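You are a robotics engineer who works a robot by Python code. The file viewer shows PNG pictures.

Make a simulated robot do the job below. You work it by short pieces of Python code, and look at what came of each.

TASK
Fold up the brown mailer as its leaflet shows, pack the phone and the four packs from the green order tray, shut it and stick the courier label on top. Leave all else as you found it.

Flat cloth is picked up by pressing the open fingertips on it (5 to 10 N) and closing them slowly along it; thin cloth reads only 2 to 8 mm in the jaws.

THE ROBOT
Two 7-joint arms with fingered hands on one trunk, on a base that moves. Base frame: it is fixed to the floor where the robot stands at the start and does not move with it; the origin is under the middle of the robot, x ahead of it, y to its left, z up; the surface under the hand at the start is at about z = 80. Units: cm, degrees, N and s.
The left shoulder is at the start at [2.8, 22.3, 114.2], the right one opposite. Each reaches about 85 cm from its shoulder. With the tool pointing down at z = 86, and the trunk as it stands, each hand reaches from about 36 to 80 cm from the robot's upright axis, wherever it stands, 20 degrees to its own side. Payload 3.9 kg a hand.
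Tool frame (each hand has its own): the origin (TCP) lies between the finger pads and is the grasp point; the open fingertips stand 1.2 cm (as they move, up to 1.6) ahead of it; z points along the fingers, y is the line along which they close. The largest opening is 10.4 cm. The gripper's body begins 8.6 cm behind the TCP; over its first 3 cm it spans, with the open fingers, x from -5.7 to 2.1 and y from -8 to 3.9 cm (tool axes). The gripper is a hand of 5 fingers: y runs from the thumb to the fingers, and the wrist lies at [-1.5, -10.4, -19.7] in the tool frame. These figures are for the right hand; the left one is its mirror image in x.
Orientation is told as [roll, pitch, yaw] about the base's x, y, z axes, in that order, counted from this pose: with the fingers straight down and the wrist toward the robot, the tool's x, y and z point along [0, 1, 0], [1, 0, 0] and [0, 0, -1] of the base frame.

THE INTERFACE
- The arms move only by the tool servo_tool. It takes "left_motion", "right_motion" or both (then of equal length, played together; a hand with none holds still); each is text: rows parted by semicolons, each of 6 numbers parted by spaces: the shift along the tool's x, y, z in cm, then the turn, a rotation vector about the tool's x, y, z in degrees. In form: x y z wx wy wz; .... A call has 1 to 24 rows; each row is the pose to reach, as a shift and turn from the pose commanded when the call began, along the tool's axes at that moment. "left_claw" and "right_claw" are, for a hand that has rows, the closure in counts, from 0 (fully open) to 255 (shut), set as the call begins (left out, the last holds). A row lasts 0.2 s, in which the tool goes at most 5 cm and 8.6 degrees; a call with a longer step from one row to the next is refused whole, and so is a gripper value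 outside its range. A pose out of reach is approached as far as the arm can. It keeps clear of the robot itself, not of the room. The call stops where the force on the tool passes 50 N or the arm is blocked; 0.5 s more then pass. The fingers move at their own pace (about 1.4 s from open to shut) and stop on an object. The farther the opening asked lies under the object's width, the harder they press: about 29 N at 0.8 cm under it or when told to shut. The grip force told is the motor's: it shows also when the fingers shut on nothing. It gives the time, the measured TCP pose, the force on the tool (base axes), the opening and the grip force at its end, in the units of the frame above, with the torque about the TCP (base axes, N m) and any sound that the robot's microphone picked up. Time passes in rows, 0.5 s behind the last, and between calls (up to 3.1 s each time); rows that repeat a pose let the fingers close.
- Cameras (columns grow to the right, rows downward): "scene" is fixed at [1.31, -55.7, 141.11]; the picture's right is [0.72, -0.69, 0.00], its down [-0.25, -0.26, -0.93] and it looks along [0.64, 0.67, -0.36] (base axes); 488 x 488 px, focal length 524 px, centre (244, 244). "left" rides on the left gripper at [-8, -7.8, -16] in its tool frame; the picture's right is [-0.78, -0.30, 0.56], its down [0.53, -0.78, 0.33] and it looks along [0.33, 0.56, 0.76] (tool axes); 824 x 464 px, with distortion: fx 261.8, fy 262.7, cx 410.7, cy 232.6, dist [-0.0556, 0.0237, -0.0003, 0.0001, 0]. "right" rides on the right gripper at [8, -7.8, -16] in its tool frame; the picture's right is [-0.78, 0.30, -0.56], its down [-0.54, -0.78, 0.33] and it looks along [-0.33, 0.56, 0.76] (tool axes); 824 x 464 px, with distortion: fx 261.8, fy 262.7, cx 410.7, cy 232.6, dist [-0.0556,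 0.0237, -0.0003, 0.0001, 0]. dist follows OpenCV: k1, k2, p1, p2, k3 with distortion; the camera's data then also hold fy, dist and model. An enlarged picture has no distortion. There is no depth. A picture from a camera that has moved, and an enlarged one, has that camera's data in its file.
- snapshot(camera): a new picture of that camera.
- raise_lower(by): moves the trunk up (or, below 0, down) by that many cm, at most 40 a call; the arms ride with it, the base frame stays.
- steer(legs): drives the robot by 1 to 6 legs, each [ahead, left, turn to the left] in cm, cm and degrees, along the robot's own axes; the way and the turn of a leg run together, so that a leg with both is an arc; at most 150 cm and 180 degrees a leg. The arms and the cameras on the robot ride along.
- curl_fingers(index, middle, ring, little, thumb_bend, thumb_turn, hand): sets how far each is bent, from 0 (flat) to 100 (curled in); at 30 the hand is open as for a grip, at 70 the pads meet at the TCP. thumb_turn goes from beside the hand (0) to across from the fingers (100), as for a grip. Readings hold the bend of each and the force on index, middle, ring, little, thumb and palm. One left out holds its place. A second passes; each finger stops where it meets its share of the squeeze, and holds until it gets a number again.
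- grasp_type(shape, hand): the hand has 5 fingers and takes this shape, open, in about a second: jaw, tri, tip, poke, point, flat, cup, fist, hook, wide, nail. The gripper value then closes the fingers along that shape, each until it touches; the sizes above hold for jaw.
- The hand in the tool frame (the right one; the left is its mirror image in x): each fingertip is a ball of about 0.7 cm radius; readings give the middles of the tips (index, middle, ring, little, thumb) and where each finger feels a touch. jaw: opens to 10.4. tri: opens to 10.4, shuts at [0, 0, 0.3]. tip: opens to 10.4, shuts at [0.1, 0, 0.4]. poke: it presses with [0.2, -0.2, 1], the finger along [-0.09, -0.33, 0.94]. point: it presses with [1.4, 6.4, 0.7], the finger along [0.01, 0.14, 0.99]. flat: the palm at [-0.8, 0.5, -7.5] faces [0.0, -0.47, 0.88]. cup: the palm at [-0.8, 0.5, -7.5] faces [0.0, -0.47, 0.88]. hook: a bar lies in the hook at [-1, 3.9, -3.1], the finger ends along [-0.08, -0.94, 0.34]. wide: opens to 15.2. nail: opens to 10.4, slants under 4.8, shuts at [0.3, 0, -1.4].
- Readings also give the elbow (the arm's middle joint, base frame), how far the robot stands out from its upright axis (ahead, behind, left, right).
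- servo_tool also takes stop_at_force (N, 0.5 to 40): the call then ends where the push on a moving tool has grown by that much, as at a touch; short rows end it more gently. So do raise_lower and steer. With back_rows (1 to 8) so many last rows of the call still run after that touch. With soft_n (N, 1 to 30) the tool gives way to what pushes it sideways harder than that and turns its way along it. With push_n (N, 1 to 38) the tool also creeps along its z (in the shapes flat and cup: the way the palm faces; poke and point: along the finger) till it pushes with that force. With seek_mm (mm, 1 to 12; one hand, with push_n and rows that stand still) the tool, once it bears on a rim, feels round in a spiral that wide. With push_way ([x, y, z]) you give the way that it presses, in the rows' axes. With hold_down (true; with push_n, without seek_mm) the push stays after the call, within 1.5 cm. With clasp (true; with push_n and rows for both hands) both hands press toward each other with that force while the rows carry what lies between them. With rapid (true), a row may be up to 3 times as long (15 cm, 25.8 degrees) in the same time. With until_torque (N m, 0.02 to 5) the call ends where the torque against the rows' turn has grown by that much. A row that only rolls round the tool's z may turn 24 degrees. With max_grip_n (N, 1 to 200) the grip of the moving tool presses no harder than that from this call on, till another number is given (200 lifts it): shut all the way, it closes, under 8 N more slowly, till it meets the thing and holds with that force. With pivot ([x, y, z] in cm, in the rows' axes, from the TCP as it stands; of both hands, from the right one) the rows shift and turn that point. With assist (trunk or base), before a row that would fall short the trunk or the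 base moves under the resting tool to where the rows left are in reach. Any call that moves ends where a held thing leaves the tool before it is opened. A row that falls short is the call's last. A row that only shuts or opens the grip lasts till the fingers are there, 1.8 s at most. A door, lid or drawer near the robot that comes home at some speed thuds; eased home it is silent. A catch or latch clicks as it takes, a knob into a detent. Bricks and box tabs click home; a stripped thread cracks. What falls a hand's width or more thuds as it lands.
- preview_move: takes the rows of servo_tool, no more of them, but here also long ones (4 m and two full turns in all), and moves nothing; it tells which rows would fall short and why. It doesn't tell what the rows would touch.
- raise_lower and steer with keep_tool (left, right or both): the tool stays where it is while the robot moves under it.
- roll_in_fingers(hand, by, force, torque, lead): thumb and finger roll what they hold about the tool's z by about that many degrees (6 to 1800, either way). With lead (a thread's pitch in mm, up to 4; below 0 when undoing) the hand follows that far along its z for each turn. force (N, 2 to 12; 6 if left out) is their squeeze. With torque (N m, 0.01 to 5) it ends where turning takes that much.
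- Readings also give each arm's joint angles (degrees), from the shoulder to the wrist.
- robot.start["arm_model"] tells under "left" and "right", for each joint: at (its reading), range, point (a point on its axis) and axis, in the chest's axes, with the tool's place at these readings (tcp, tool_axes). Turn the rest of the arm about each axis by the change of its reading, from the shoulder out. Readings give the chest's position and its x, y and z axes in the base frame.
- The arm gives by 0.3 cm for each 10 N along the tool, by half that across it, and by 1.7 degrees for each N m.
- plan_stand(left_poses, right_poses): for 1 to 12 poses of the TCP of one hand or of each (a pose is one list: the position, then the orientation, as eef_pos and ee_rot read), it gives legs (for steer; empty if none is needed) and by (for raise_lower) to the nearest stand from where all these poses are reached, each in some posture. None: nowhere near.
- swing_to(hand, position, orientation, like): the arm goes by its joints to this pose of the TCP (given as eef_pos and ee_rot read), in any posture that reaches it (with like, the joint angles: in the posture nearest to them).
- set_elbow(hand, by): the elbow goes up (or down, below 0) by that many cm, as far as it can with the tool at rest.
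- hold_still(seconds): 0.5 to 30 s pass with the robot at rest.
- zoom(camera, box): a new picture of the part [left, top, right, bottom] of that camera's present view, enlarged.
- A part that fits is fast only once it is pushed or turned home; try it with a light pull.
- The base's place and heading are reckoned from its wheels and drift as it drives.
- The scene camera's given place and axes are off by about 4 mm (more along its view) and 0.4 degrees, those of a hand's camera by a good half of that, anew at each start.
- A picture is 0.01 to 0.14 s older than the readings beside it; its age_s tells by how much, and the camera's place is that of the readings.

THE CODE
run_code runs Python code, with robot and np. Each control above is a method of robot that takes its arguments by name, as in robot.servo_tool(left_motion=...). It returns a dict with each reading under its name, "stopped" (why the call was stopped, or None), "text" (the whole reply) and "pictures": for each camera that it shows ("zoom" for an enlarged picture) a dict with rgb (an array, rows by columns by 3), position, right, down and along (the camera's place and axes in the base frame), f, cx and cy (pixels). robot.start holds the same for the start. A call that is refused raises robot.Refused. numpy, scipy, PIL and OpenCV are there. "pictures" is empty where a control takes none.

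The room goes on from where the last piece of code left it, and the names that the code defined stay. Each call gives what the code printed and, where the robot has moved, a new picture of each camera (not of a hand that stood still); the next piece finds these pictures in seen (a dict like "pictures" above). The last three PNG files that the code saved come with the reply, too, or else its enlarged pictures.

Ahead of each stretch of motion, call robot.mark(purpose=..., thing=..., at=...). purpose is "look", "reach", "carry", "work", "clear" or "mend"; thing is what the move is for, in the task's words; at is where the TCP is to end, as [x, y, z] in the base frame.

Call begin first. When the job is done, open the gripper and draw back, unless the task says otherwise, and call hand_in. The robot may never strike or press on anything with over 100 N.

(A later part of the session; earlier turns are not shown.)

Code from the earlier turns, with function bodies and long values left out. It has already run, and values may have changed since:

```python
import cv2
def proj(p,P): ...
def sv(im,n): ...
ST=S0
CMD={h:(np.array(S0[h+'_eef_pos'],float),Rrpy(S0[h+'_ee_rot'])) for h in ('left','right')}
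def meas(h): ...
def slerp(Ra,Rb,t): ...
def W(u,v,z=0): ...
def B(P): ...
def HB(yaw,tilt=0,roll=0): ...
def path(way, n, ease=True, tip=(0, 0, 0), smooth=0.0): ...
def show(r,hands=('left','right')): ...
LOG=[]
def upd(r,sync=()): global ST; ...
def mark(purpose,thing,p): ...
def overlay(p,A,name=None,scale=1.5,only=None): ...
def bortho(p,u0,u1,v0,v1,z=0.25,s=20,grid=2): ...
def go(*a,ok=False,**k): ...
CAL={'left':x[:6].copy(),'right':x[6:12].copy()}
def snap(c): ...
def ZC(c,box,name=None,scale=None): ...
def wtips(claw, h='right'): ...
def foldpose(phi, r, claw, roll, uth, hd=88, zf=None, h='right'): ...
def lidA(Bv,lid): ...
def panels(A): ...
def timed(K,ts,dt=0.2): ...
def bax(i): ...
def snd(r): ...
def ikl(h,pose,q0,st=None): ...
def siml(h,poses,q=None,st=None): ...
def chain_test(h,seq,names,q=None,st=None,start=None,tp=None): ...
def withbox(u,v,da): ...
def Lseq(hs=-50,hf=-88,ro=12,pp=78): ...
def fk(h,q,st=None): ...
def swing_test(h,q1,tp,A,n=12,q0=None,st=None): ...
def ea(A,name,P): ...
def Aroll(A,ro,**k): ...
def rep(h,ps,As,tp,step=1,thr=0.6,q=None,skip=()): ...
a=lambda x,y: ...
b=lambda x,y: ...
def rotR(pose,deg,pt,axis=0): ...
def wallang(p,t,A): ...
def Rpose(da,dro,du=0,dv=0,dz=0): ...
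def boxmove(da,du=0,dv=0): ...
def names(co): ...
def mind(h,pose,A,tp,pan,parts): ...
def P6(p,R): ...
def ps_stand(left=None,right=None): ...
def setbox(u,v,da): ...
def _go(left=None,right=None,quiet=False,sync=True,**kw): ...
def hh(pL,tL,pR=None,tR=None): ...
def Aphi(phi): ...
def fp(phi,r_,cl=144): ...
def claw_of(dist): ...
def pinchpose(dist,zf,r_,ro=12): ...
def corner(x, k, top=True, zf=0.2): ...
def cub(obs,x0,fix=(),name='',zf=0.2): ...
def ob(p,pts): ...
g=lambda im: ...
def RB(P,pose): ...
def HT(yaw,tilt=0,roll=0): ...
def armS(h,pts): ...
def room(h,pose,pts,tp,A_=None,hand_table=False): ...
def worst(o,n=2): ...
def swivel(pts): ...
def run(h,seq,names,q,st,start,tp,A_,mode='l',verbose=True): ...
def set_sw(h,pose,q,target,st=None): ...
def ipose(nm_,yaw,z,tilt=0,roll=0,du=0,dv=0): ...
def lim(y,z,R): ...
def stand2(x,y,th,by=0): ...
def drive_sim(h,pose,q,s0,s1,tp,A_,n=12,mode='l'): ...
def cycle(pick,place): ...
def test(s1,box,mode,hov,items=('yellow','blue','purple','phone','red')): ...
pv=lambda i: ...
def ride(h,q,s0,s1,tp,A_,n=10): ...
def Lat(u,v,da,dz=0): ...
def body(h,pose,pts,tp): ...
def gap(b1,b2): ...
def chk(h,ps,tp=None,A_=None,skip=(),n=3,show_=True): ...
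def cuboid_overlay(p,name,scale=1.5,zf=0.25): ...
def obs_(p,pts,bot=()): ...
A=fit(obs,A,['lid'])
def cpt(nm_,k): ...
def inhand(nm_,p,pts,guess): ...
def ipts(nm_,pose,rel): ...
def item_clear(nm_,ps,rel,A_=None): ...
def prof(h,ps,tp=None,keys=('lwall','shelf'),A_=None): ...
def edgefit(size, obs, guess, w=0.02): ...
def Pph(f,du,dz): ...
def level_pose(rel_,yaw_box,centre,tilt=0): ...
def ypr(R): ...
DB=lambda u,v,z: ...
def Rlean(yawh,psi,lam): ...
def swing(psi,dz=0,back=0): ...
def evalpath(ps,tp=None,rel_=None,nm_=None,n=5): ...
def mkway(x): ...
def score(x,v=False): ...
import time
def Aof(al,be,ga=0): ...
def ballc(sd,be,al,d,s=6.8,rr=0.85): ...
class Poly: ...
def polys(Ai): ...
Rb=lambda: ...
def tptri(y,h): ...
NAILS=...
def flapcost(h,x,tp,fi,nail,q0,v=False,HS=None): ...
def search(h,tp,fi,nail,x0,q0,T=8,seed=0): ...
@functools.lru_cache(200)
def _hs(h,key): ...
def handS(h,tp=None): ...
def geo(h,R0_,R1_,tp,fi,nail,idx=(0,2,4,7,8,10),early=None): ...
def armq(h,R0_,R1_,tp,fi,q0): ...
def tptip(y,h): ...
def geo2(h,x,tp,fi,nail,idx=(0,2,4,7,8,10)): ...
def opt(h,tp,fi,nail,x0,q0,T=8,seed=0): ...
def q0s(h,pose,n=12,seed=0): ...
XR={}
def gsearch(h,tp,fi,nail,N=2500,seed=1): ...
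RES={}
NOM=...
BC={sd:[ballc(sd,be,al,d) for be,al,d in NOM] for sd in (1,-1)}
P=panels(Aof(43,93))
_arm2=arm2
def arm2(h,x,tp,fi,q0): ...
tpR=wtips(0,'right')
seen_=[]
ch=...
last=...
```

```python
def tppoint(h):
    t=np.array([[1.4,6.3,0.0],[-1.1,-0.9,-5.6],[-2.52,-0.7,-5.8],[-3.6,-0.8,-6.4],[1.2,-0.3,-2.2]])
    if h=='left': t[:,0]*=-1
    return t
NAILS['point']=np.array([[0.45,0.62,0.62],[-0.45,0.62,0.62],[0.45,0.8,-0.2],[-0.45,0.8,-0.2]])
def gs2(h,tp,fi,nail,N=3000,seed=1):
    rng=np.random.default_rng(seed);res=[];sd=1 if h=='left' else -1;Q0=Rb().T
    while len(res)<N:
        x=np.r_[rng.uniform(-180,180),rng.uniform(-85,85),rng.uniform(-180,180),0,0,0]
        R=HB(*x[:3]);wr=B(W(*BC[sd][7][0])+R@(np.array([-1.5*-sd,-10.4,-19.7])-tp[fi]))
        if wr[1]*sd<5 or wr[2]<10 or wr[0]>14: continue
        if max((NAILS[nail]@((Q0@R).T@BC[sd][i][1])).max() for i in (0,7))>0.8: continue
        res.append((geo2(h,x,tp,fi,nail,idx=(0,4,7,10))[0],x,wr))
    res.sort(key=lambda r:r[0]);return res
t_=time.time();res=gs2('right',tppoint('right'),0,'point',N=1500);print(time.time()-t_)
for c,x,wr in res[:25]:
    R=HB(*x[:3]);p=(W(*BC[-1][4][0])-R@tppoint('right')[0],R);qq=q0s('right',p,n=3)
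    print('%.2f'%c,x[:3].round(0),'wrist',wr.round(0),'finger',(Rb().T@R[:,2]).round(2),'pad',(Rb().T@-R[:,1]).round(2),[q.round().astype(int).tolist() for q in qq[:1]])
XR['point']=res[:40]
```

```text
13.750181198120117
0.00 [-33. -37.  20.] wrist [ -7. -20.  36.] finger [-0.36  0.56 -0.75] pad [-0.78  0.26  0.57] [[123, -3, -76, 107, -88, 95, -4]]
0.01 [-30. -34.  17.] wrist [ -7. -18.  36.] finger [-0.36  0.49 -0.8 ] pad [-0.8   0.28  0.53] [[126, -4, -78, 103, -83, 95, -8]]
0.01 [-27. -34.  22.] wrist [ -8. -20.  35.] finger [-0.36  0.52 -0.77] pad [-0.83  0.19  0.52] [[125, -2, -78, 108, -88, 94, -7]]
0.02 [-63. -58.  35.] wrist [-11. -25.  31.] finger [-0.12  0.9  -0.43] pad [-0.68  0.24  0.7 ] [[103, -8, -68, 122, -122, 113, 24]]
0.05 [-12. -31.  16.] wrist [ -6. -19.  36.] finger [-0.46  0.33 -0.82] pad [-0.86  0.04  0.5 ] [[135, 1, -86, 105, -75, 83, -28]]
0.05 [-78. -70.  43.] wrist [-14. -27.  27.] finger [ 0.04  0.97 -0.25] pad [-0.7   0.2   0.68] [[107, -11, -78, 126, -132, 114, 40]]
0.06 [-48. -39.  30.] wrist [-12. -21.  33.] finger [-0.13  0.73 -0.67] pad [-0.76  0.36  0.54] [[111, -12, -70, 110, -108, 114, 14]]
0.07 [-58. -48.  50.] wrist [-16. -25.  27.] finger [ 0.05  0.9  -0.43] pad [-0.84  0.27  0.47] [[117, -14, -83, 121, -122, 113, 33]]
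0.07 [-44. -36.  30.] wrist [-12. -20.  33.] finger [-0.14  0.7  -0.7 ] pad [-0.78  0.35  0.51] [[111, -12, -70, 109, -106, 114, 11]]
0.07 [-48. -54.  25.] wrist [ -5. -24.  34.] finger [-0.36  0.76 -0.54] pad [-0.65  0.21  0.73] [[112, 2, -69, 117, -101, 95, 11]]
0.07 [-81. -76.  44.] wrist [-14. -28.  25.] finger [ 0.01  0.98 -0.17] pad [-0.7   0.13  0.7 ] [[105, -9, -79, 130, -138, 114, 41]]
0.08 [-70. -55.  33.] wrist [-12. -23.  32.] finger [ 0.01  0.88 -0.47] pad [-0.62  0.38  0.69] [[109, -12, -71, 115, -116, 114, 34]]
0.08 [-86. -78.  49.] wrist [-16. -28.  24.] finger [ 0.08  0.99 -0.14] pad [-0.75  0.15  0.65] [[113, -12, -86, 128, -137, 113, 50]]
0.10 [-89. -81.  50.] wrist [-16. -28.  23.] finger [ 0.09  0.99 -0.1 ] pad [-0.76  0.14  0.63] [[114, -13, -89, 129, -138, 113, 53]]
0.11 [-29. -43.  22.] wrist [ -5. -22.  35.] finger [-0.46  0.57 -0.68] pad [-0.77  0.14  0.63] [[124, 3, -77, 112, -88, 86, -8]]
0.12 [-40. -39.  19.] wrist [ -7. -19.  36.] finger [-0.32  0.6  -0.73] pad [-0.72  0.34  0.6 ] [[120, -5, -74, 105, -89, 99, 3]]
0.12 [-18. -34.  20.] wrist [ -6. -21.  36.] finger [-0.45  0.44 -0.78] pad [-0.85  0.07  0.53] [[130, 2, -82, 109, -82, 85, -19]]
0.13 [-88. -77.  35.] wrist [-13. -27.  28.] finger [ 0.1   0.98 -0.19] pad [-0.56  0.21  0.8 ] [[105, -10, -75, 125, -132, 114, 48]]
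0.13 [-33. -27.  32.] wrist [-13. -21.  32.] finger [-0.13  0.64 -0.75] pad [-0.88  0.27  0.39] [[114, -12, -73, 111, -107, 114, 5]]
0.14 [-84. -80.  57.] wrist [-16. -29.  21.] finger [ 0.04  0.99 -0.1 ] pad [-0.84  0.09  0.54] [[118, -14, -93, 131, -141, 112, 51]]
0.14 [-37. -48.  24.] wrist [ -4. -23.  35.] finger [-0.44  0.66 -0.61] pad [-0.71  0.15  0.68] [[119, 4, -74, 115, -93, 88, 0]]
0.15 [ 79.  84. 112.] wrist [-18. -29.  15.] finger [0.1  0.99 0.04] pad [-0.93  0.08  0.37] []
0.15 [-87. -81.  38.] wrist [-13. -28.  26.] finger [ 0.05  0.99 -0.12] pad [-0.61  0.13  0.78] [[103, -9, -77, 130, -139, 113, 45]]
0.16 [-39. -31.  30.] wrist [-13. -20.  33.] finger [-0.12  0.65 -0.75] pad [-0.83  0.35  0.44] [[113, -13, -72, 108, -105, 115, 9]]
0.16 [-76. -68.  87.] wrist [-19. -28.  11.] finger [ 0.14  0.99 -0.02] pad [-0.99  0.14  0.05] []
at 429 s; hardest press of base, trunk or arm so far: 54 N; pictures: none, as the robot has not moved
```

```python
tpR=tppoint('right')
for x in [(-20,-34,18,0,0,0),(-10,-31,16,-20,0,0)]:
    RES[x]=opt('right',tpR,0,'point',np.array(x,float),np.array([128,3,-82,110,-88,92,-20.]),T=8)
tpL=tptip(5.9,'left')
for x in [(30,-17,-11,-36,17,-3),(10,-20,-15,0,0,0),(26,-28,-16,0,0,0)]:
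    RES[x]=opt('left',tpL,0,'jaw',np.array(x,float),np.array([100,60,-59,85,88,-95,20.]),T=8)
for x in [(30,-17,-11,-10,0,0),(20,-20,-15,0,0,0)]:
    RES[('pt',x)]=opt('left',tppoint('left'),0,'point',np.array(x,float),np.array([100,60,-59,85,88,-95,20.]),T=8)
```

```text
[-16. -46.   5.  -1.   2.   6.] cost 0.03 n548 | tuck/thumbM 1.1 dR/indexP 1.2 SR/index 1.2 lid/indexP 1.2 | nail 0.56 | chest 1.8 bin/elbow 5.8 btray/index 9.3 e0.0 [121   9 -75  91 -69  97 -44] [120  -2 -80  97 -78  85 -30]
[ -7. -38.   6. -11.  -9.   5.] cost 0.03 n472 | tuck/thumbM 1.1 dR/indexP 1.2 SR/index 1.2 dR/index 1.2 | nail 0.58 | chest 1.8 bin/elbow 6.1 btray/index 9.3 e0.0 [123   7 -77  93 -72  99 -51] [119   0 -79  98 -78  84 -30]
[ 36. -21.  -8. -44.  16.  -8.] cost 0.86 n682 | dL/indexP 0.7 lid/indexP 1.1 SL/index 1.2 dL/index 1.2 | nail 0.69 | shelf/wrist 1.8 lwall/elbow 3.6 printer/index 4.6 e0.0 [ 107   54  -60   81   85 -104   30] [ 87  77 -53  91 114 -88 -19]
[ 25. -16.  -8.   8.  -1. -12.] cost 1.21 n570 | dL/indexP 0.6 lid/indexP 1.0 tuck/thumbB 1.1 SL/index 1.2 | nail 0.68 | shelf/wrist 1.7 lwall/elbow 2.3 printer/index 4.6 e0.0 [ 105   57  -59   82   87 -100   18] [ 90  81 -54 105 103 -85  30]
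[ 52. -23.  -8. -22.   7. -13.] cost 0.80 n632 | dL/indexP 0.8 dL/middleP 1.0 lid/indexP 1.1 SL/index 1.2 | nail 0.70 | lwall/elbow 2.3 shelf/wrist 2.7 printer/index 4.6 e0.0 [ 108   53  -62   82   83 -107   48] [ 90  81 -54 104 104 -85  26]
[ 27. -25.   5. -15.   8. -23.] cost 0.12 n606 | dL/indexP 1.0 SL/index 1.2 dL/index 1.2 lid/indexP 1.5 | nail 0.55 | shelf/wrist 1.9 lwall/elbow 4.0 printer/index 4.6 e0.0 [ 111   49  -65   78   78 -112   19] [ 92  76 -56  95 106 -92   4]
[ 18.  -1. -23.   9. -19.   8.] cost 1.58 n715 | dL/indexM 0.4 dL/indexP 1.1 SL/index 1.2 dL/index 1.2 | nail 0.44 | shelf/wrist 1.6 lwall/elbow 3.4 printer/index 4.6 e0.0 [ 91  70 -51  86 103 -79   9] [ 91  77 -54 101 101 -93  22]
at 429 s; hardest press of base, trunk or arm so far: 54 N; pictures: none, as the robot has not moved
```

```python
xL=RES[('pt',(30,-17,-11,-10,0,0))][0];xR=RES[(-20,-34,18,0,0,0)][0];print(xL,xR)
p0,R0_=CMD['left'];print(B(p0),ypr(R0_),B(meas('left')[0]),ST['left_opening'],ST['left_contact_force'])
tP=tppoint('left')
def fp(x,c,tp,fi=0):
    R=HB(*x);return (W(*c)-R@tp[fi],R)
pre=fp((22,-18,3),(3.0,14.5,19.5),tP);print(B(pre[0]))
way=[(p0,R0_),(p0+DB(0,0,3.6),R0_),(p0+DB(-1.2,1.5,7.0),slerp(R0_,pre[1],0.2)),pre]
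psL=[(p0,R0_)]*2+path(way,10,smooth=0.15)
print(np.array([B(p) for p,R in psL]).round(1))
chk('left',psL,tptri(4.85,'left'),A,n=6)
chk('left',psL[6:],tptri(4.85,'left'),A,n=6)
chk('left',psL[-1:],tptri(5.95,'left'),A,n=6);chk('left',psL[-1:],tP,A,n=6)
print(B(meas('right')[0]),ypr(meas('right')[1]))
```

```text
[ 27.3501344  -24.91882539   5.18622016 -14.99470618   8.26671342
 -22.71461597] [-16.24433974 -45.97422151   4.98166901  -0.64632538   1.80439711
   5.72203324]
[-0.42545509  3.61743928  5.45      ] [ 6.5  1.9 -2.2] [-0.32389689  3.52704416  5.41      ] 7.36 [0.2, -0.5, 0.5]
[-3.04092933 13.45729567 21.51740937]
[[-0.4  3.6  5.5]
 [-0.4  3.6  5.5]
 [-0.4  3.6  6.7]
 [-0.4  3.6  8.5]
 [-0.9  4.2 10.4]
 [-1.6  5.2 12.4]
 [-1.9  6.8 14.2]
 [-2.2  8.4 16. ]
 [-2.5 10.  17.8]
 [-2.7 11.4 19.3]
 [-2.9 12.6 20.6]
 [-3.  13.5 21.5]]
  chk left l [ 122   60  -72   86   89 -107   15] e0.0 sw 69 el [ 52  26 106] F/thumbM 0.3 F/thumb 0.5 B/middleM 0.5 lid/middleM 0.5 B/index 1.5 lid/middleP 1.9
  chk left m [ 114   58  -59   86   83 -112   14] e0.0 sw 61 el [ 53  25 104] F/thumbM 0.3 F/thumb 0.5 B/middleM 0.5 lid/middleM 0.5 B/index 1.5 lid/middleP 1.9
  chk left l [ 122   60  -72   86   89 -107   15] e0.0 sw 69 el [ 52  26 106] lid/middleP 2.1 dL/middleP 2.2 shelf/palm 2.3 tuck/middleP 2.8 dL/middleM 3.1 lid/indexM 3.4
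  chk left m [ 113   58  -59   86   83 -113   14] e0.0 sw 61 el [ 53  25 104] lid/middleP 2.1 dL/middleP 2.2 shelf/palm 2.3 tuck/middleP 2.8 dL/middleM 3.1 lid/indexM 3.4
  chk left l [ 115   58  -61   86   84 -112   14] e0.0 sw 62 el [ 53  25 104] shelf/palm 2.3 dL/index 4.2 lid/index 6.1 tuck/indexP 6.2 lwall/elbow 11.8 SL/index 11.8
  chk left m [ 113   58  -58   86   83 -113   14] e0.0 sw 61 el [ 53  25 104] shelf/palm 2.3 dL/index 4.2 lid/index 6.1 tuck/indexP 6.2 SL/index 11.8 printer/index 11.8
  chk left l [ 115   58  -61   86   84 -112   14] e0.0 sw 62 el [ 53  25 104] shelf/palm 2.3 dL/index 3.8 lid/index 5.5 tuck/indexM 5.7 printer/index 11.6 lwall/elbow 11.8
  chk left m [ 113   58  -58   86   83 -113   14] e0.0 sw 61 el [ 53  25 104] shelf/palm 2.3 dL/index 3.8 lid/index 5.5 tuck/indexM 5.7 printer/index 11.6 SL/index 11.9
[ 13.51707706 -24.10933657  13.84      ] [ 9.7 14.8 -0.8]
at 429 s; hardest press of base, trunk or arm so far: 54 N; pictures: scene
```

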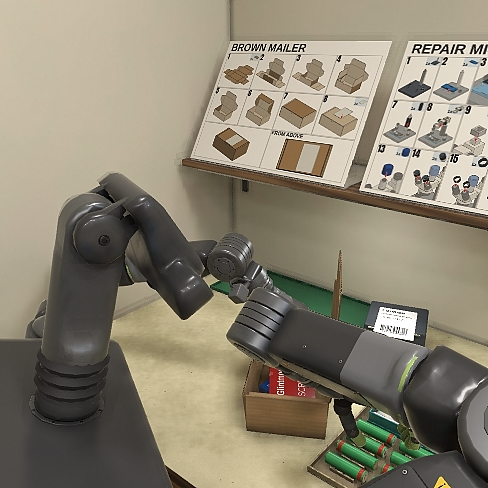

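```python
pre=fp((22,-18,3),(2.5,14.0,19.0),tP)
p0c=meas('left')[0]
way=[(p0,R0_),(p0+DB(0.08,0,3.6),R0_),(p0+DB(-1.2,1.5,7.0),slerp(R0_,pre[1],0.2)),pre]
psL=[(p0,R0_)]*2+path(way,11,smooth=0.15)
mark('clear','red pack in the mailer',psL[-1][0])
r=go(left=psL,left_claw=46,max_grip_n=200,ok=True)
print(r['text'][-600:])
```

```text
[left off [ 0.02  0.05 -0.12] 0.5 deg]
t 432.8 stopped=None
 L box[-3.57 13.   20.9 ] rot[2.7, 17.8, -31.1] F[0.1, 0.0, 0.0] T[-0.01, -0.02, 0.02] open 8.48 grip 0.0 ff[0.1, 0.0, 0.0, 0.0, 0.1, 0.0]
    q[ 116   61  -62   89   86 -111   16] elbow[52.34, 26.19, 104.45]
 extra {"left joints allow a turn about the tool's z of": [70.0, -100.0], 'hardest press of base, trunk or arm so far': '54 N', 'stops so far': 1}
[[0.55, 2.79, 0.35], [-1.05, 2.76, 0.47], [-2.77, 2.84, -0.03], [-4.29, 3.07, -1.25], [0.09, -2.93, 0.33]]
right_joint angles: [128.7, 11.6, -89.4, 120.9, -107.1, 115.8, -56.7]
right_elbow: [35.78, -50.2, 113.49]
left joints allow a turn about the tool's z of: [70.0, -100.0]
trunk travel left (down, up): [-13.3, 25.9]
robot x, y, heading: [10.91, -11.38, -21.2]
stands out: [58.4, 43.8, 57.3, 32.9]
chest position: [14.65, -12.74, 100.84]
chest axes: [[0.9047, -0.3512, -0.2413], [0.3615, 0.9324, -0.0017], [0.2256, -0.0857, 0.9705]]
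hardest press of base, trunk or arm so far: 54 N
stops so far: 1
at 433 s; hardest press of base, trunk or arm so far: 54 N; pictures: scene, left
```

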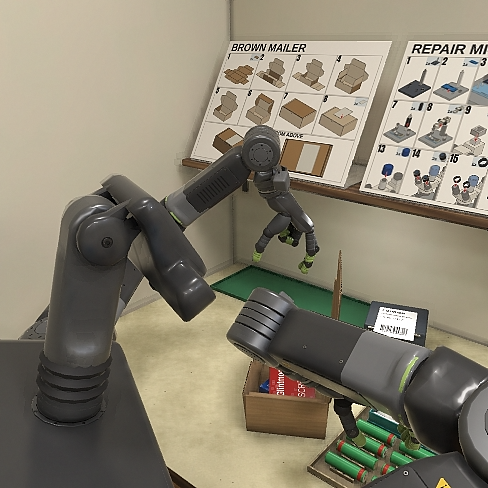

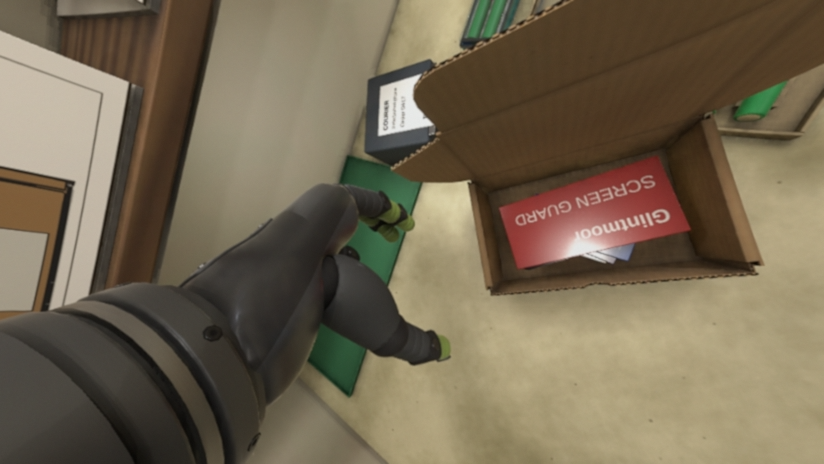

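```python
pl=snap('left');z1=ZC('left',[380,0,824,330]);overlay(z1,A,'a.png',scale=1.5)
im=bortho(pl,-9,9,-13,13,z=4.8,s=40,grid=2);sv(im,'b.png')
pr=snap('right');overlay(pr,A,'c.png',scale=1.5)
```

```text
at 433 s; hardest press of base, trunk or arm so far: 54 N; pictures: a.png, b.png, c.png
```

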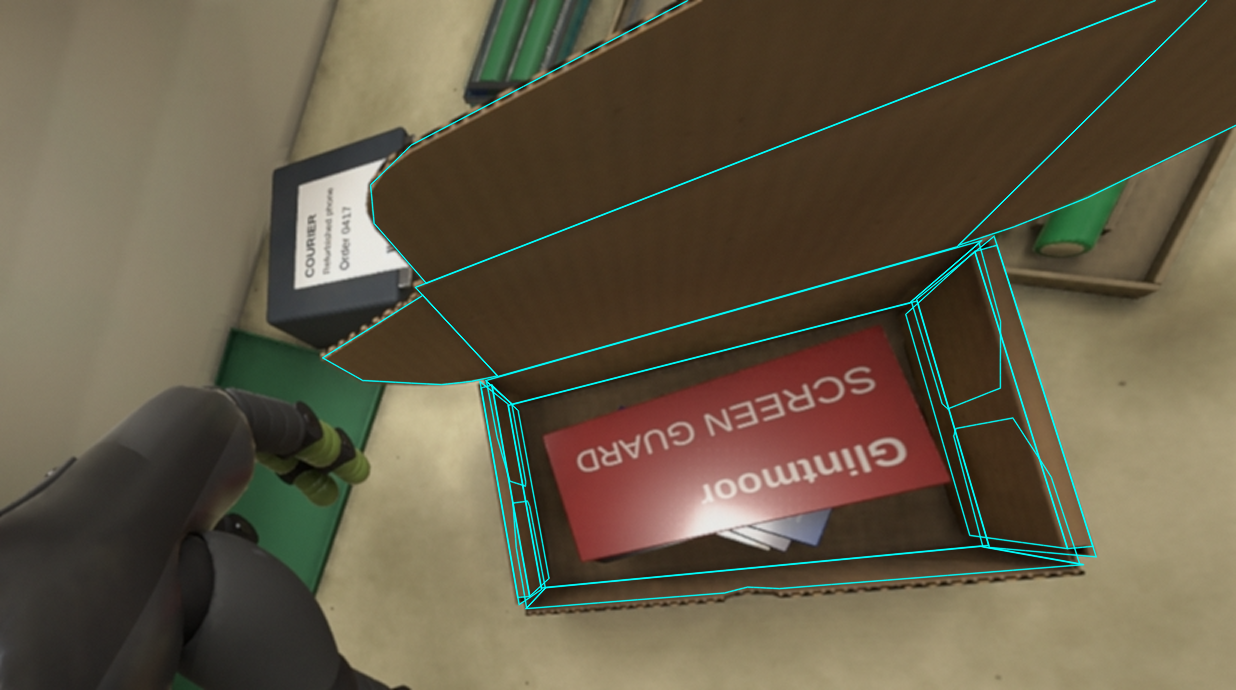

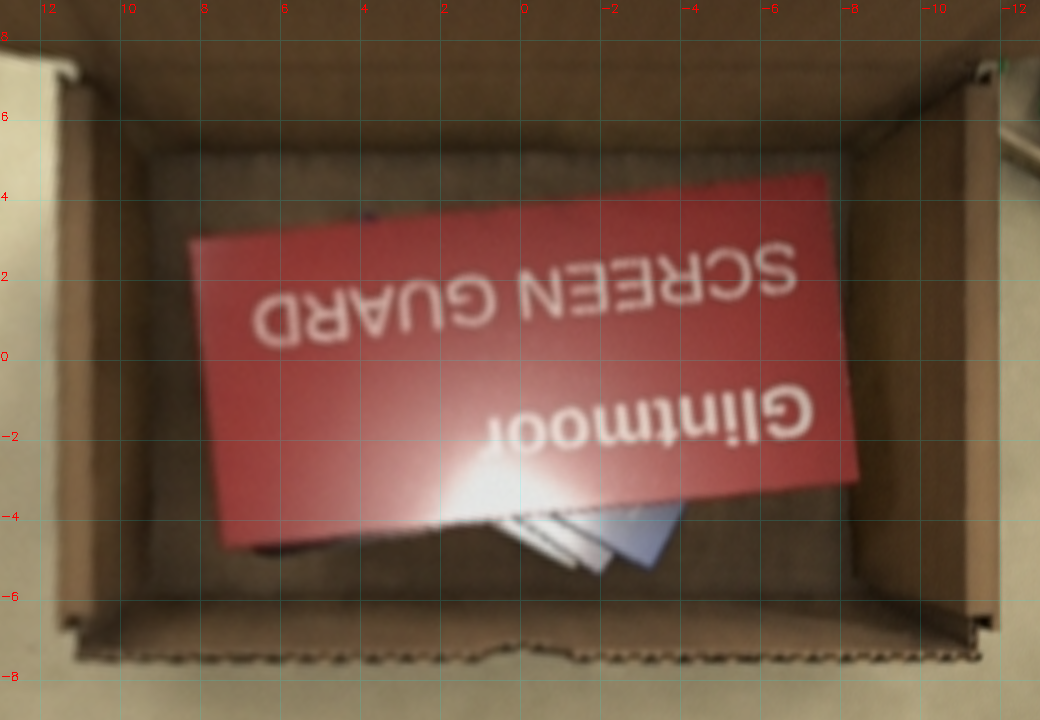

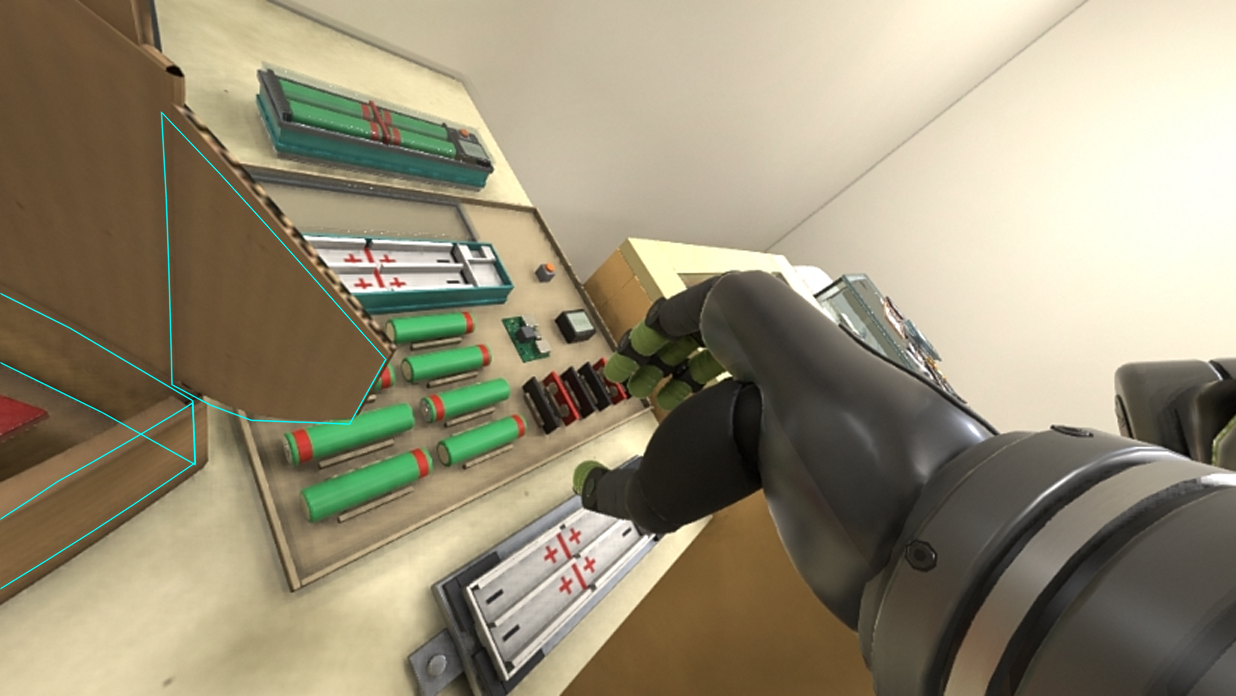

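```python
z2=ZC('right',[0,30,330,330]);overlay(z2,A,'a.png',scale=1.5)
z3=ZC('scene',[235,240,385,440]);overlay(z3,A,'b.png',scale=2)
z4=ZC('left',[380,120,560,320]);overlay(z4,A,'c.png',scale=1.5)
print(z2['rgb'].shape,z3['rgb'].shape,z4['rgb'].shape,CAL)
```

```text
(460, 824, 3) (488, 488, 3) (460, 824, 3) {'left': array([-0.26355555,  0.04196805,  0.11733833,  0.10178755,  0.08515156,
       -0.30857503]), 'right': array([-0.07319438, -0.14066968,  0.05170404, -0.14374303,  0.17735519,
        0.32518636])}
at 433 s; hardest press of base, trunk or arm so far: 54 N; pictures: a.png, b.png, c.png
```

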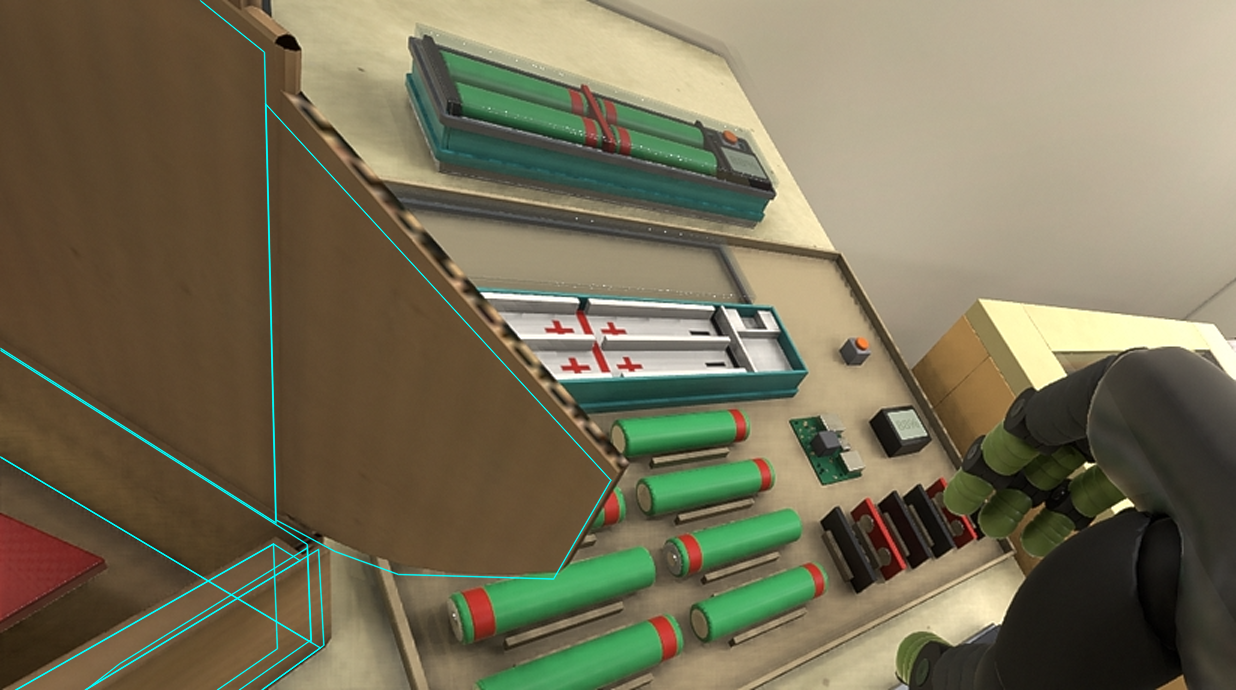

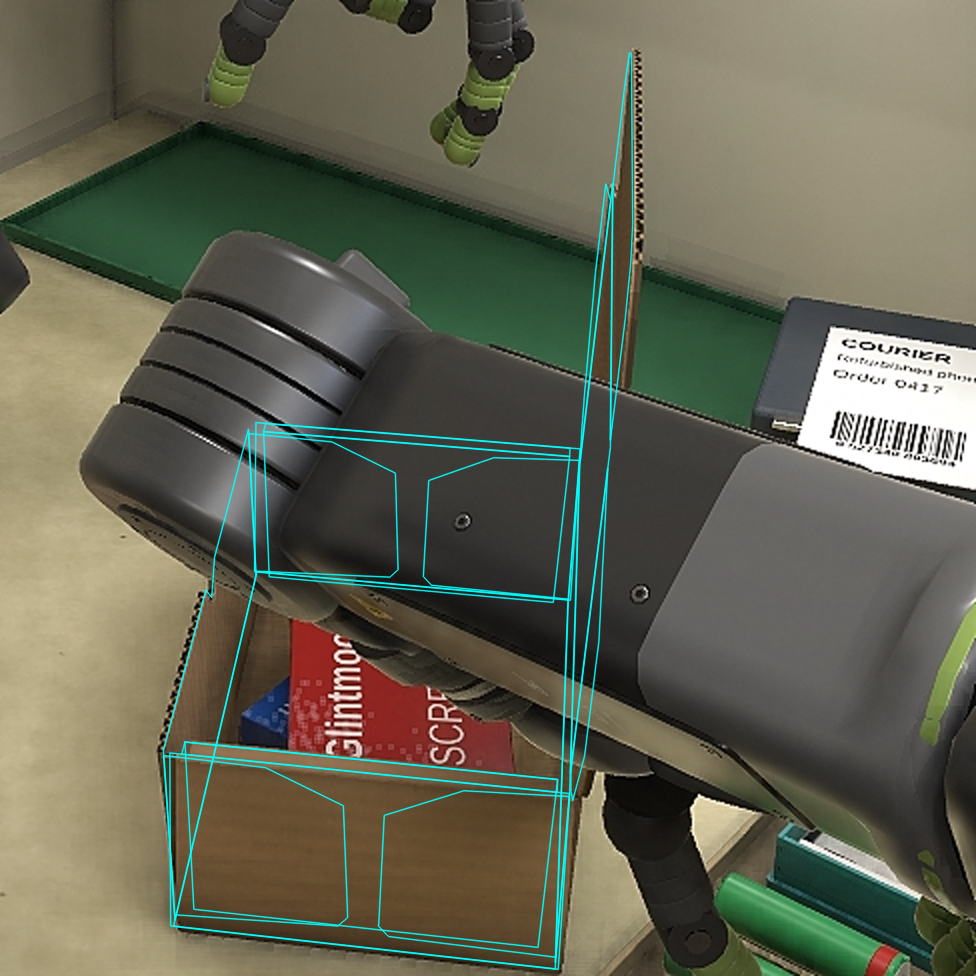

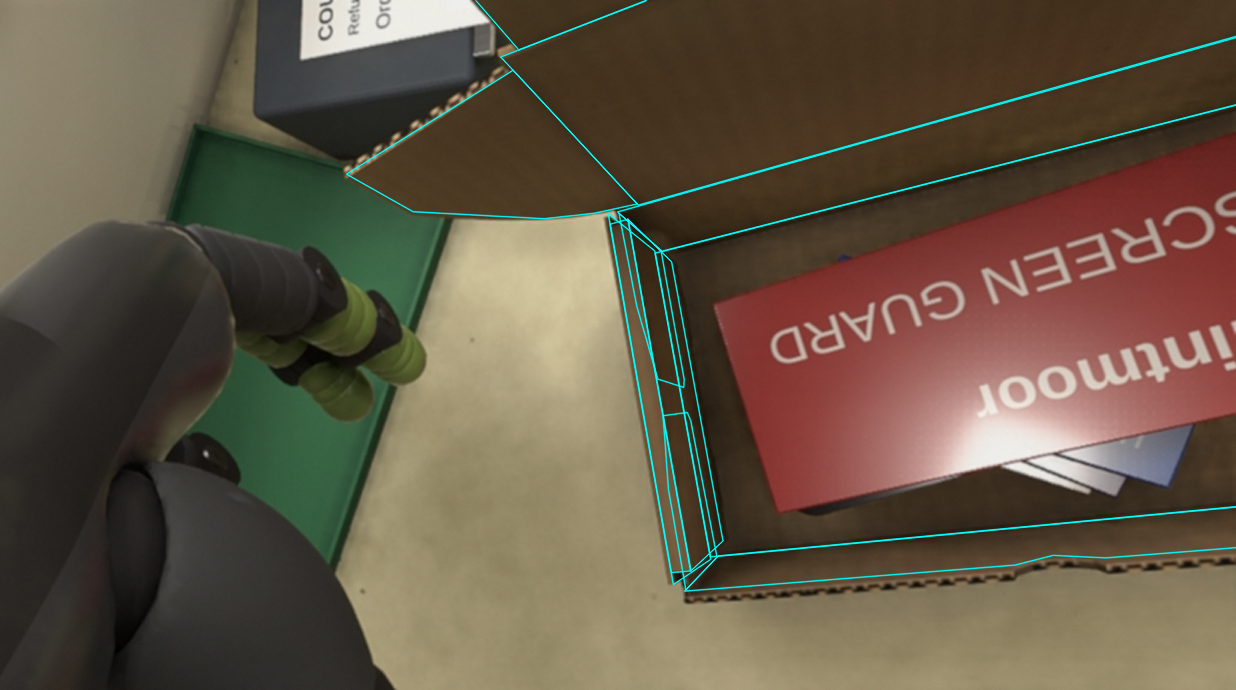

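```python
mark('reach','dust flaps of the mailer lid',fp(xL[:3],BC[1][0][0]+[0.5,0,0],tP)[0])
r=robot.grasp_type(shape='point',hand='left');upd(r)
r=robot.grasp_type(shape='point',hand='right');upd(r);show(r)
print(ST['left_fingertips'],ST['left_bend']);print(ST['right_fingertips'],ST['right_bend'])
```

```text
t 436.0 stopped=None
 L box[-3.6  13.   20.89] rot[2.7, 17.8, -30.9] F[0.3, 0.0, -0.4] T[0.02, 0.01, -0.01] open 9.58 grip 0.0 ff[0.0, 0.0, 0.1, 0.0, 0.1, 0.0]
    q[ 116   61  -62   89   86 -110   16] elbow[52.34, 26.19, 104.45]
 R box[ 13.51 -24.1   13.84] rot[-0.8, -14.8, -43.9] F[-0.4, 0.1, 0.1] T[0.0, 0.0, -0.02] open 0.00 grip 0.0 ff[0.0, 0.0, 0.1, 0.0, 0.0, 0.0]
    q[ 129   12  -89  121 -107  116  -57] elbow[35.78, -50.2, 113.49]
 extra {'hardest press of base, trunk or arm so far': '54 N', 'stops so far': 1}
[[-1.41, 6.32, -0.01], [0.95, -0.64, -5.71], [2.47, -0.92, -6.27], [3.73, -0.99, -6.71], [-1.76, 3.06, -2.7]] [29.0, 100.0, 100.0, 100.0, 99.0, 87.0]
[[1.39, 6.37, 0.0], [-0.88, -0.76, -5.27], [-2.51, -1.01, -6.0], [-3.79, -1.0, -6.12], [1.8, 3.38, -2.78]] [28.0, 97.0, 98.0, 96.0, 93.0, 58.0]
at 436 s; hardest press of base, trunk or arm so far: 54 N; pictures: scene, right, left
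```

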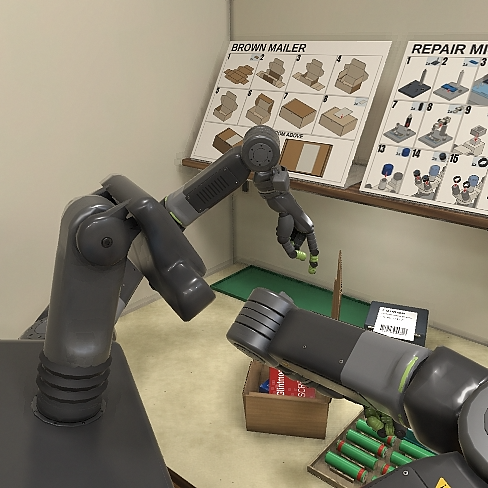

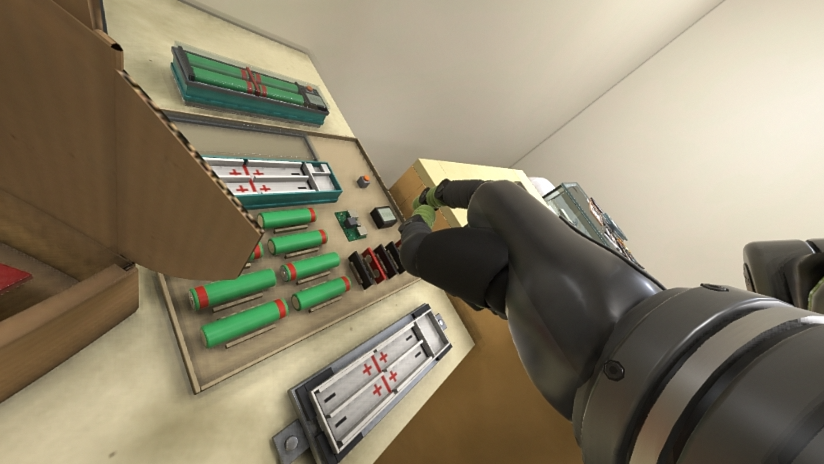

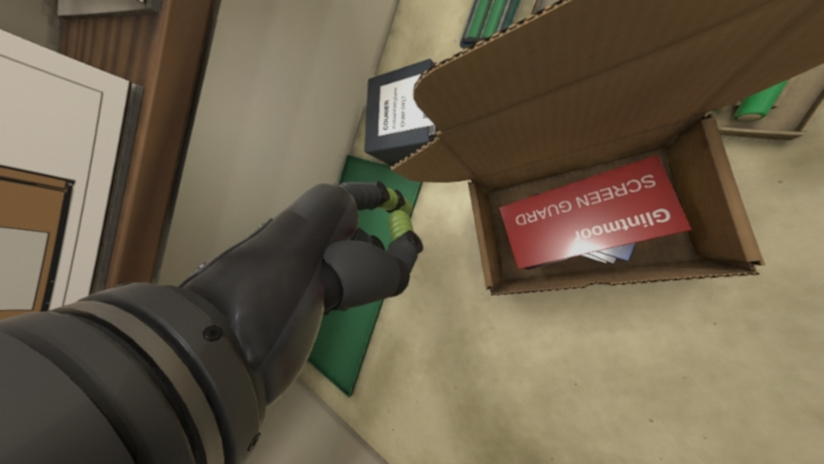

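```python
tPL=np.array(ST['left_fingertips'],float);tPR=np.array(ST['right_fingertips'],float)
def handov(p,h,name,scale=1.5):
    im=cv2.resize(np.ascontiguousarray(p['rgb']),None,fx=scale,fy=scale,interpolation=cv2.INTER_CUBIC)
    nm,P,r=handS(h);ps_,R=meas(h);X=ps_+P@R.T
    for n,x,rr in zip(nm,X,r):
        if n in('cam','wrist','ring','palm') and rr>1.9: continue
        uv=proj(p,x);d=np.linalg.norm(x-p['position'])
        if abs(uv).max()<3000: cv2.circle(im,tuple(np.round((uv+.5)*scale).astype(int).tolist()),int(p['f']*rr/d*scale),(255,0,0) if n.startswith('thumb') else (0,255,255),1,cv2.LINE_AA)
    sv(im,name)
handov(ZC('scene',[255,190,345,290]),'left','a.png',2);handov(ZC('left',[280,150,480,330]),'left','b.png',1.5)
for h,tp,x in (('left',tPL,xL),('right',tPR,xR)):
    c,mn,nl=geo2(h,x,tp,0,'point');print(h,worst(mn,5),nl)
for x in [xR,(-10,-31,16,-20,0,0),(-50,-50,30,0,0,0)]:
    RES[('R2',tuple(x))]=opt('right',tPR,0,'point',np.array(x,float),np.array([128,3,-82,110,-88,92,-20.]),T=7)
for x in [xL,(40,-35,0,-10,0,-10),(10,-30,-15,0,0,0)]:
    RES[('L2',tuple(x))]=opt('left',tPL,0,'point',np.array(x,float),np.array([110,55,-62,82,85,-105,20.]),T=7)
```

```text
left dL/thumb -0.3 SL/index 1.2 lid/indexP 1.5 tuck/indexP 2.3 tuck/palm 2.6 0.5529359250361755
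right dR/thumb 0.1 lid/thumbM 0.6 tuck/thumbM 0.9 SR/index 1.2 dR/index 1.2 0.5616600843169254
[-10. -53.   5.   2.   5.  14.] cost 1.08 n525 | dR/thumb 0.7 lid/thumb 1.1 SR/index 1.2 dR/index 1.2 | nail 0.69 | chest 1.7 bin/elbow 3.6 btray/index 9.3 e0.0 [118  12 -73  89 -66  96 -53] [117   5 -79 107 -84  78 -36]
[-19. -51.  13. -10.  -5.   2.] cost 1.17 n439 | dR/thumb 0.6 lid/thumbM 0.9 SR/index 1.2 dR/index 1.2 | nail 0.66 | chest 1.7 bin/elbow 3.6 btray/index 9.2 e0.0 [118  16 -73 101 -73  88 -40] [117   5 -79 106 -84  75 -17]
[-41. -62.  10.   4.   1.   6.] cost 1.40 n390 | dR/thumb 0.9 lid/thumbM 1.0 SR/index 1.2 dR/index 1.2 | nail 0.66 | chest 1.4 bin/elbow 2.3 btray/indexM 9.1 e0.0 [116  19 -71 105 -75  82 -18] [115   7 -78 110 -88  73  -8]
[ 28. -18.  -8.  -5.   1. -38.] cost 3.40 n413 | dL/thumb 0.1 SL/index 1.2 dL/index 1.2 lid/indexM 3.0 | nail 0.65 | shelf/wrist 1.7 lwall/elbow 1.7 printer/index 4.6 e0.0 [ 106   58  -61   82   88 -101   21] [ 80  82 -56  87 131 -82   3]
[ 41. -22. -13. -13. -11.  -8.] cost 3.16 n343 | dL/thumb 0.1 SL/index 1.2 lid/thumb 1.6 tuck/thumbB 1.9 | nail 0.55 | shelf/wrist 1.6 printer/index 4.6 lwall/elbow 7.0 e0.0 [ 106   58  -60   82   89 -102   35] [  97   69  -58   87  106 -105   19]
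[ 50. -24. -21.   7. -26. -20.] cost 2.37 n319 | dL/thumb 0.2 SL/index 1.2 dL/index 1.2 lid/thumb 2.6 | nail 0.58 | shelf/wrist 1.6 printer/index 4.6 lwall/elbow 4.7 e0.0 [103  61 -58  83  93 -98  43] [ 87  74 -55  81 124 -98  32]
at 436 s; hardest press of base, trunk or arm so far: 54 N; pictures: a.png, b.png
```

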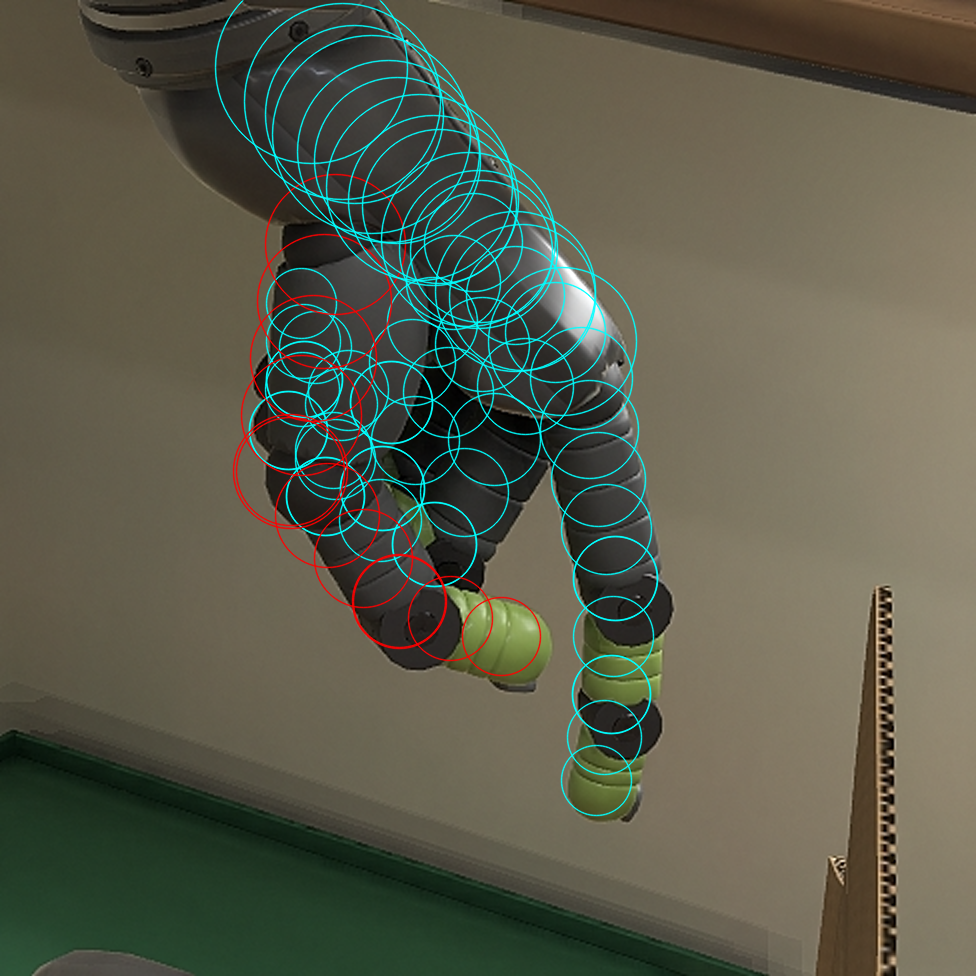

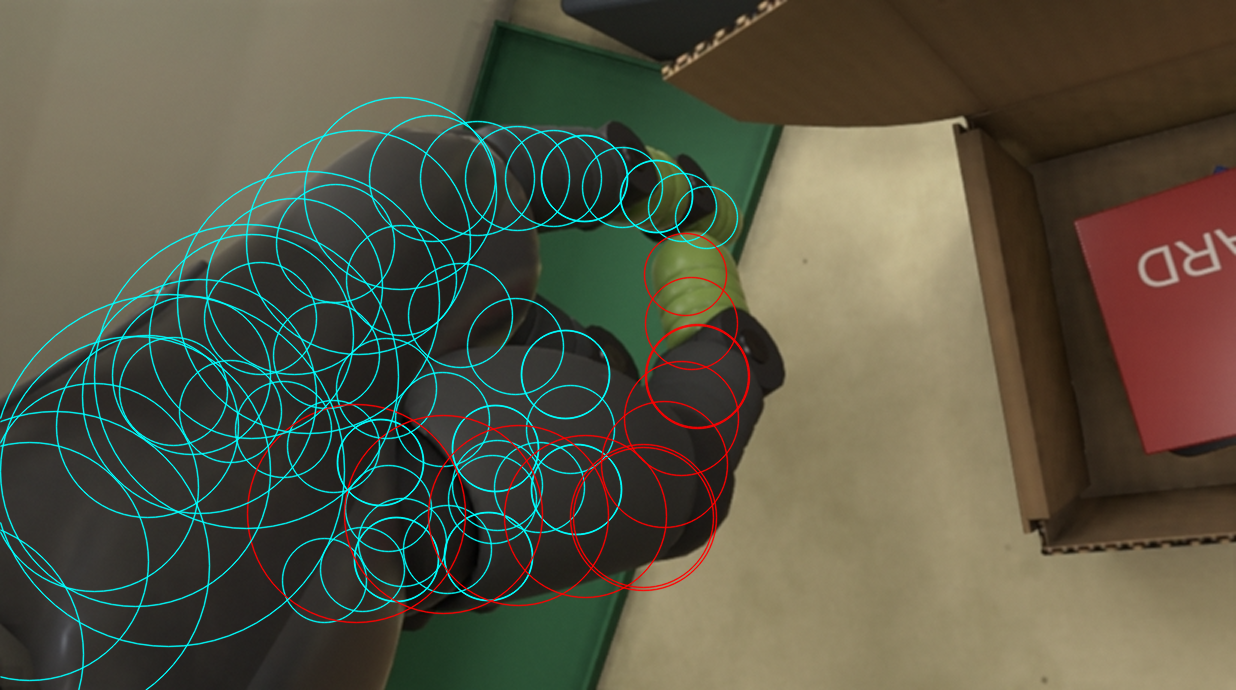

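```python
for k,(x,c) in [(k,v[:2]) for k,v in RES.items() if k[0] in('L2','R2')]:
    h='left' if k[0]=='L2' else 'right';tp=tPL if h=='left' else tPR
    print(h,x.round(0))
    print('   ',[ (i,round(min(v for kk,v in geo2(h,x,tp,0,'point',idx=(i,))[1].items() if 'thumb' in kk),1),round(geo2(h,x,tp,0,'point',idx=(i,))[2],2)) for i in range(11)])
tO=tPL.copy();tO[4]=[0,-5.95,0.2]
for x in [xL,(36,-21,-8,-44,16,-8),(20,-15,0,0,0,-15)]:
    RES[('L3',tuple(x))]=opt('left',tO,0,'point',np.array(x,float),np.array([110,55,-62,82,85,-105,20.]),T=7)
```

```text
right [-10. -53.   5.   2.   5.  14.]
    [(0, np.float64(0.7), np.float64(0.17)), (1, np.float64(4.7), np.float64(0.33)), (2, np.float64(4.5), np.float64(0.51)), (3, np.float64(4.1), np.float64(0.63)), (4, np.float64(3.5), np.float64(0.69)), (5, np.float64(3.0), np.float64(0.7)), (6, np.float64(0.9), np.float64(0.69)), (7, np.float64(0.7), np.float64(0.68)), (8, np.float64(0.7), np.float64(0.67)), (9, np.float64(0.7), np.float64(0.68)), (10, np.float64(0.8), np.float64(0.69))]
right [-19. -51.  13. -10.  -5.   2.]
    [(0, np.float64(0.6), np.float64(0.15)), (1, np.float64(5.6), np.float64(0.36)), (2, np.float64(5.4), np.float64(0.46)), (3, np.float64(5.1), np.float64(0.53)), (4, np.float64(3.8), np.float64(0.62)), (5, np.float64(3.2), np.float64(0.65)), (6, np.float64(1.1), np.float64(0.66)), (7, np.float64(0.8), np.float64(0.66)), (8, np.float64(0.7), np.float64(0.65)), (9, np.float64(0.7), np.float64(0.65)), (10, np.float64(0.7), np.float64(0.64))]
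right [-41. -62.  10.   4.   1.   6.]
    [(0, np.float64(1.0), np.float64(0.37)), (1, np.float64(5.6), np.float64(0.57)), (2, np.float64(5.5), np.float64(0.65)), (3, np.float64(5.1), np.float64(0.64)), (4, np.float64(4.0), np.float64(0.58)), (5, np.float64(3.4), np.float64(0.62)), (6, np.float64(2.8), np.float64(0.65)), (7, np.float64(1.1), np.float64(0.66)), (8, np.float64(0.9), np.float64(0.66)), (9, np.float64(0.9), np.float64(0.66)), (10, np.float64(0.9), np.float64(0.66))]
left [ 28. -18.  -8.  -5.   1. -38.]
    [(0, np.float64(0.4), 0), (1, np.float64(0.0), 0), (2, np.float64(0.1), 0), (3, np.float64(0.2), 0), (4, np.float64(0.3), np.float64(0.1)), (5, np.float64(0.4), np.float64(0.23)), (6, np.float64(0.5), np.float64(0.39)), (7, np.float64(0.8), np.float64(0.53)), (8, np.float64(1.1), np.float64(0.62)), (9, np.float64(1.2), np.float64(0.64)), (10, np.float64(4.0), np.float64(0.65))]
left [ 41. -22. -13. -13. -11.  -8.]
    [(0, np.float64(0.2), 0), (1, np.float64(-0.1), np.float64(0.06)), (2, np.float64(0.1), np.float64(0.13)), (3, np.float64(0.2), np.float64(0.13)), (4, np.float64(0.2), np.float64(0.11)), (5, np.float64(0.2), np.float64(0.22)), (6, np.float64(0.3), np.float64(0.34)), (7, np.float64(0.4), np.float64(0.45)), (8, np.float64(0.4), np.float64(0.51)), (9, np.float64(0.3), np.float64(0.53)), (10, np.float64(0.2), np.float64(0.55))]
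left [ 50. -24. -21.   7. -26. -20.]
    [(0, np.float64(0.3), 0), (1, np.float64(0.0), np.float64(0.08)), (2, np.float64(0.2), np.float64(0.2)), (3, np.float64(0.4), np.float64(0.25)), (4, np.float64(0.5), np.float64(0.19)), (5, np.float64(0.6), np.float64(0.13)), (6, np.float64(0.7), np.float64(0.29)), (7, np.float64(0.9), np.float64(0.45)), (8, np.float64(1.1), np.float64(0.53)), (9, np.float64(1.2), np.float64(0.56)), (10, np.float64(2.6), np.float64(0.58))]
[ 26. -25.   5.  -0.   3. -23.] cost 0.08 n388 | dL/indexP 1.0 SL/index 1.2 dL/index 1.2 lid/indexP 1.6 | nail 0.45 | shelf/wrist 1.8 lwall/elbow 4.0 printer/index 4.6 e0.0 [ 112   50  -67   78   79 -111   18] [ 95  76 -58  98 104 -94  20]
[ 39. -25.   1. -23.   3. -15.] cost 0.19 n319 | dL/indexP 0.9 SL/index 1.2 dL/index 1.2 lid/indexP 1.2 | nail 0.51 | shelf/wrist 1.7 printer/index 4.6 lwall/elbow 5.6 e0.0 [ 112   50  -66   78   81 -111   32] [ 97  72 -59  94 102 -99   9]
[ 18. -25.   7.  -2.  -4. -23.] cost 0.11 n452 | dL/indexP 1.0 SL/index 1.2 dL/index 1.2 lid/indexP 1.3 | nail 0.55 | shelf/palm 1.9 shelf/wrist 2.2 printer/index 4.6 e0.0 [ 112   50  -67   79   79 -110    9] [  99   68  -60   88  102 -106    9]
at 436 s; hardest press of base, trunk or arm so far: 54 N; pictures: none, as the robot has not moved
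```

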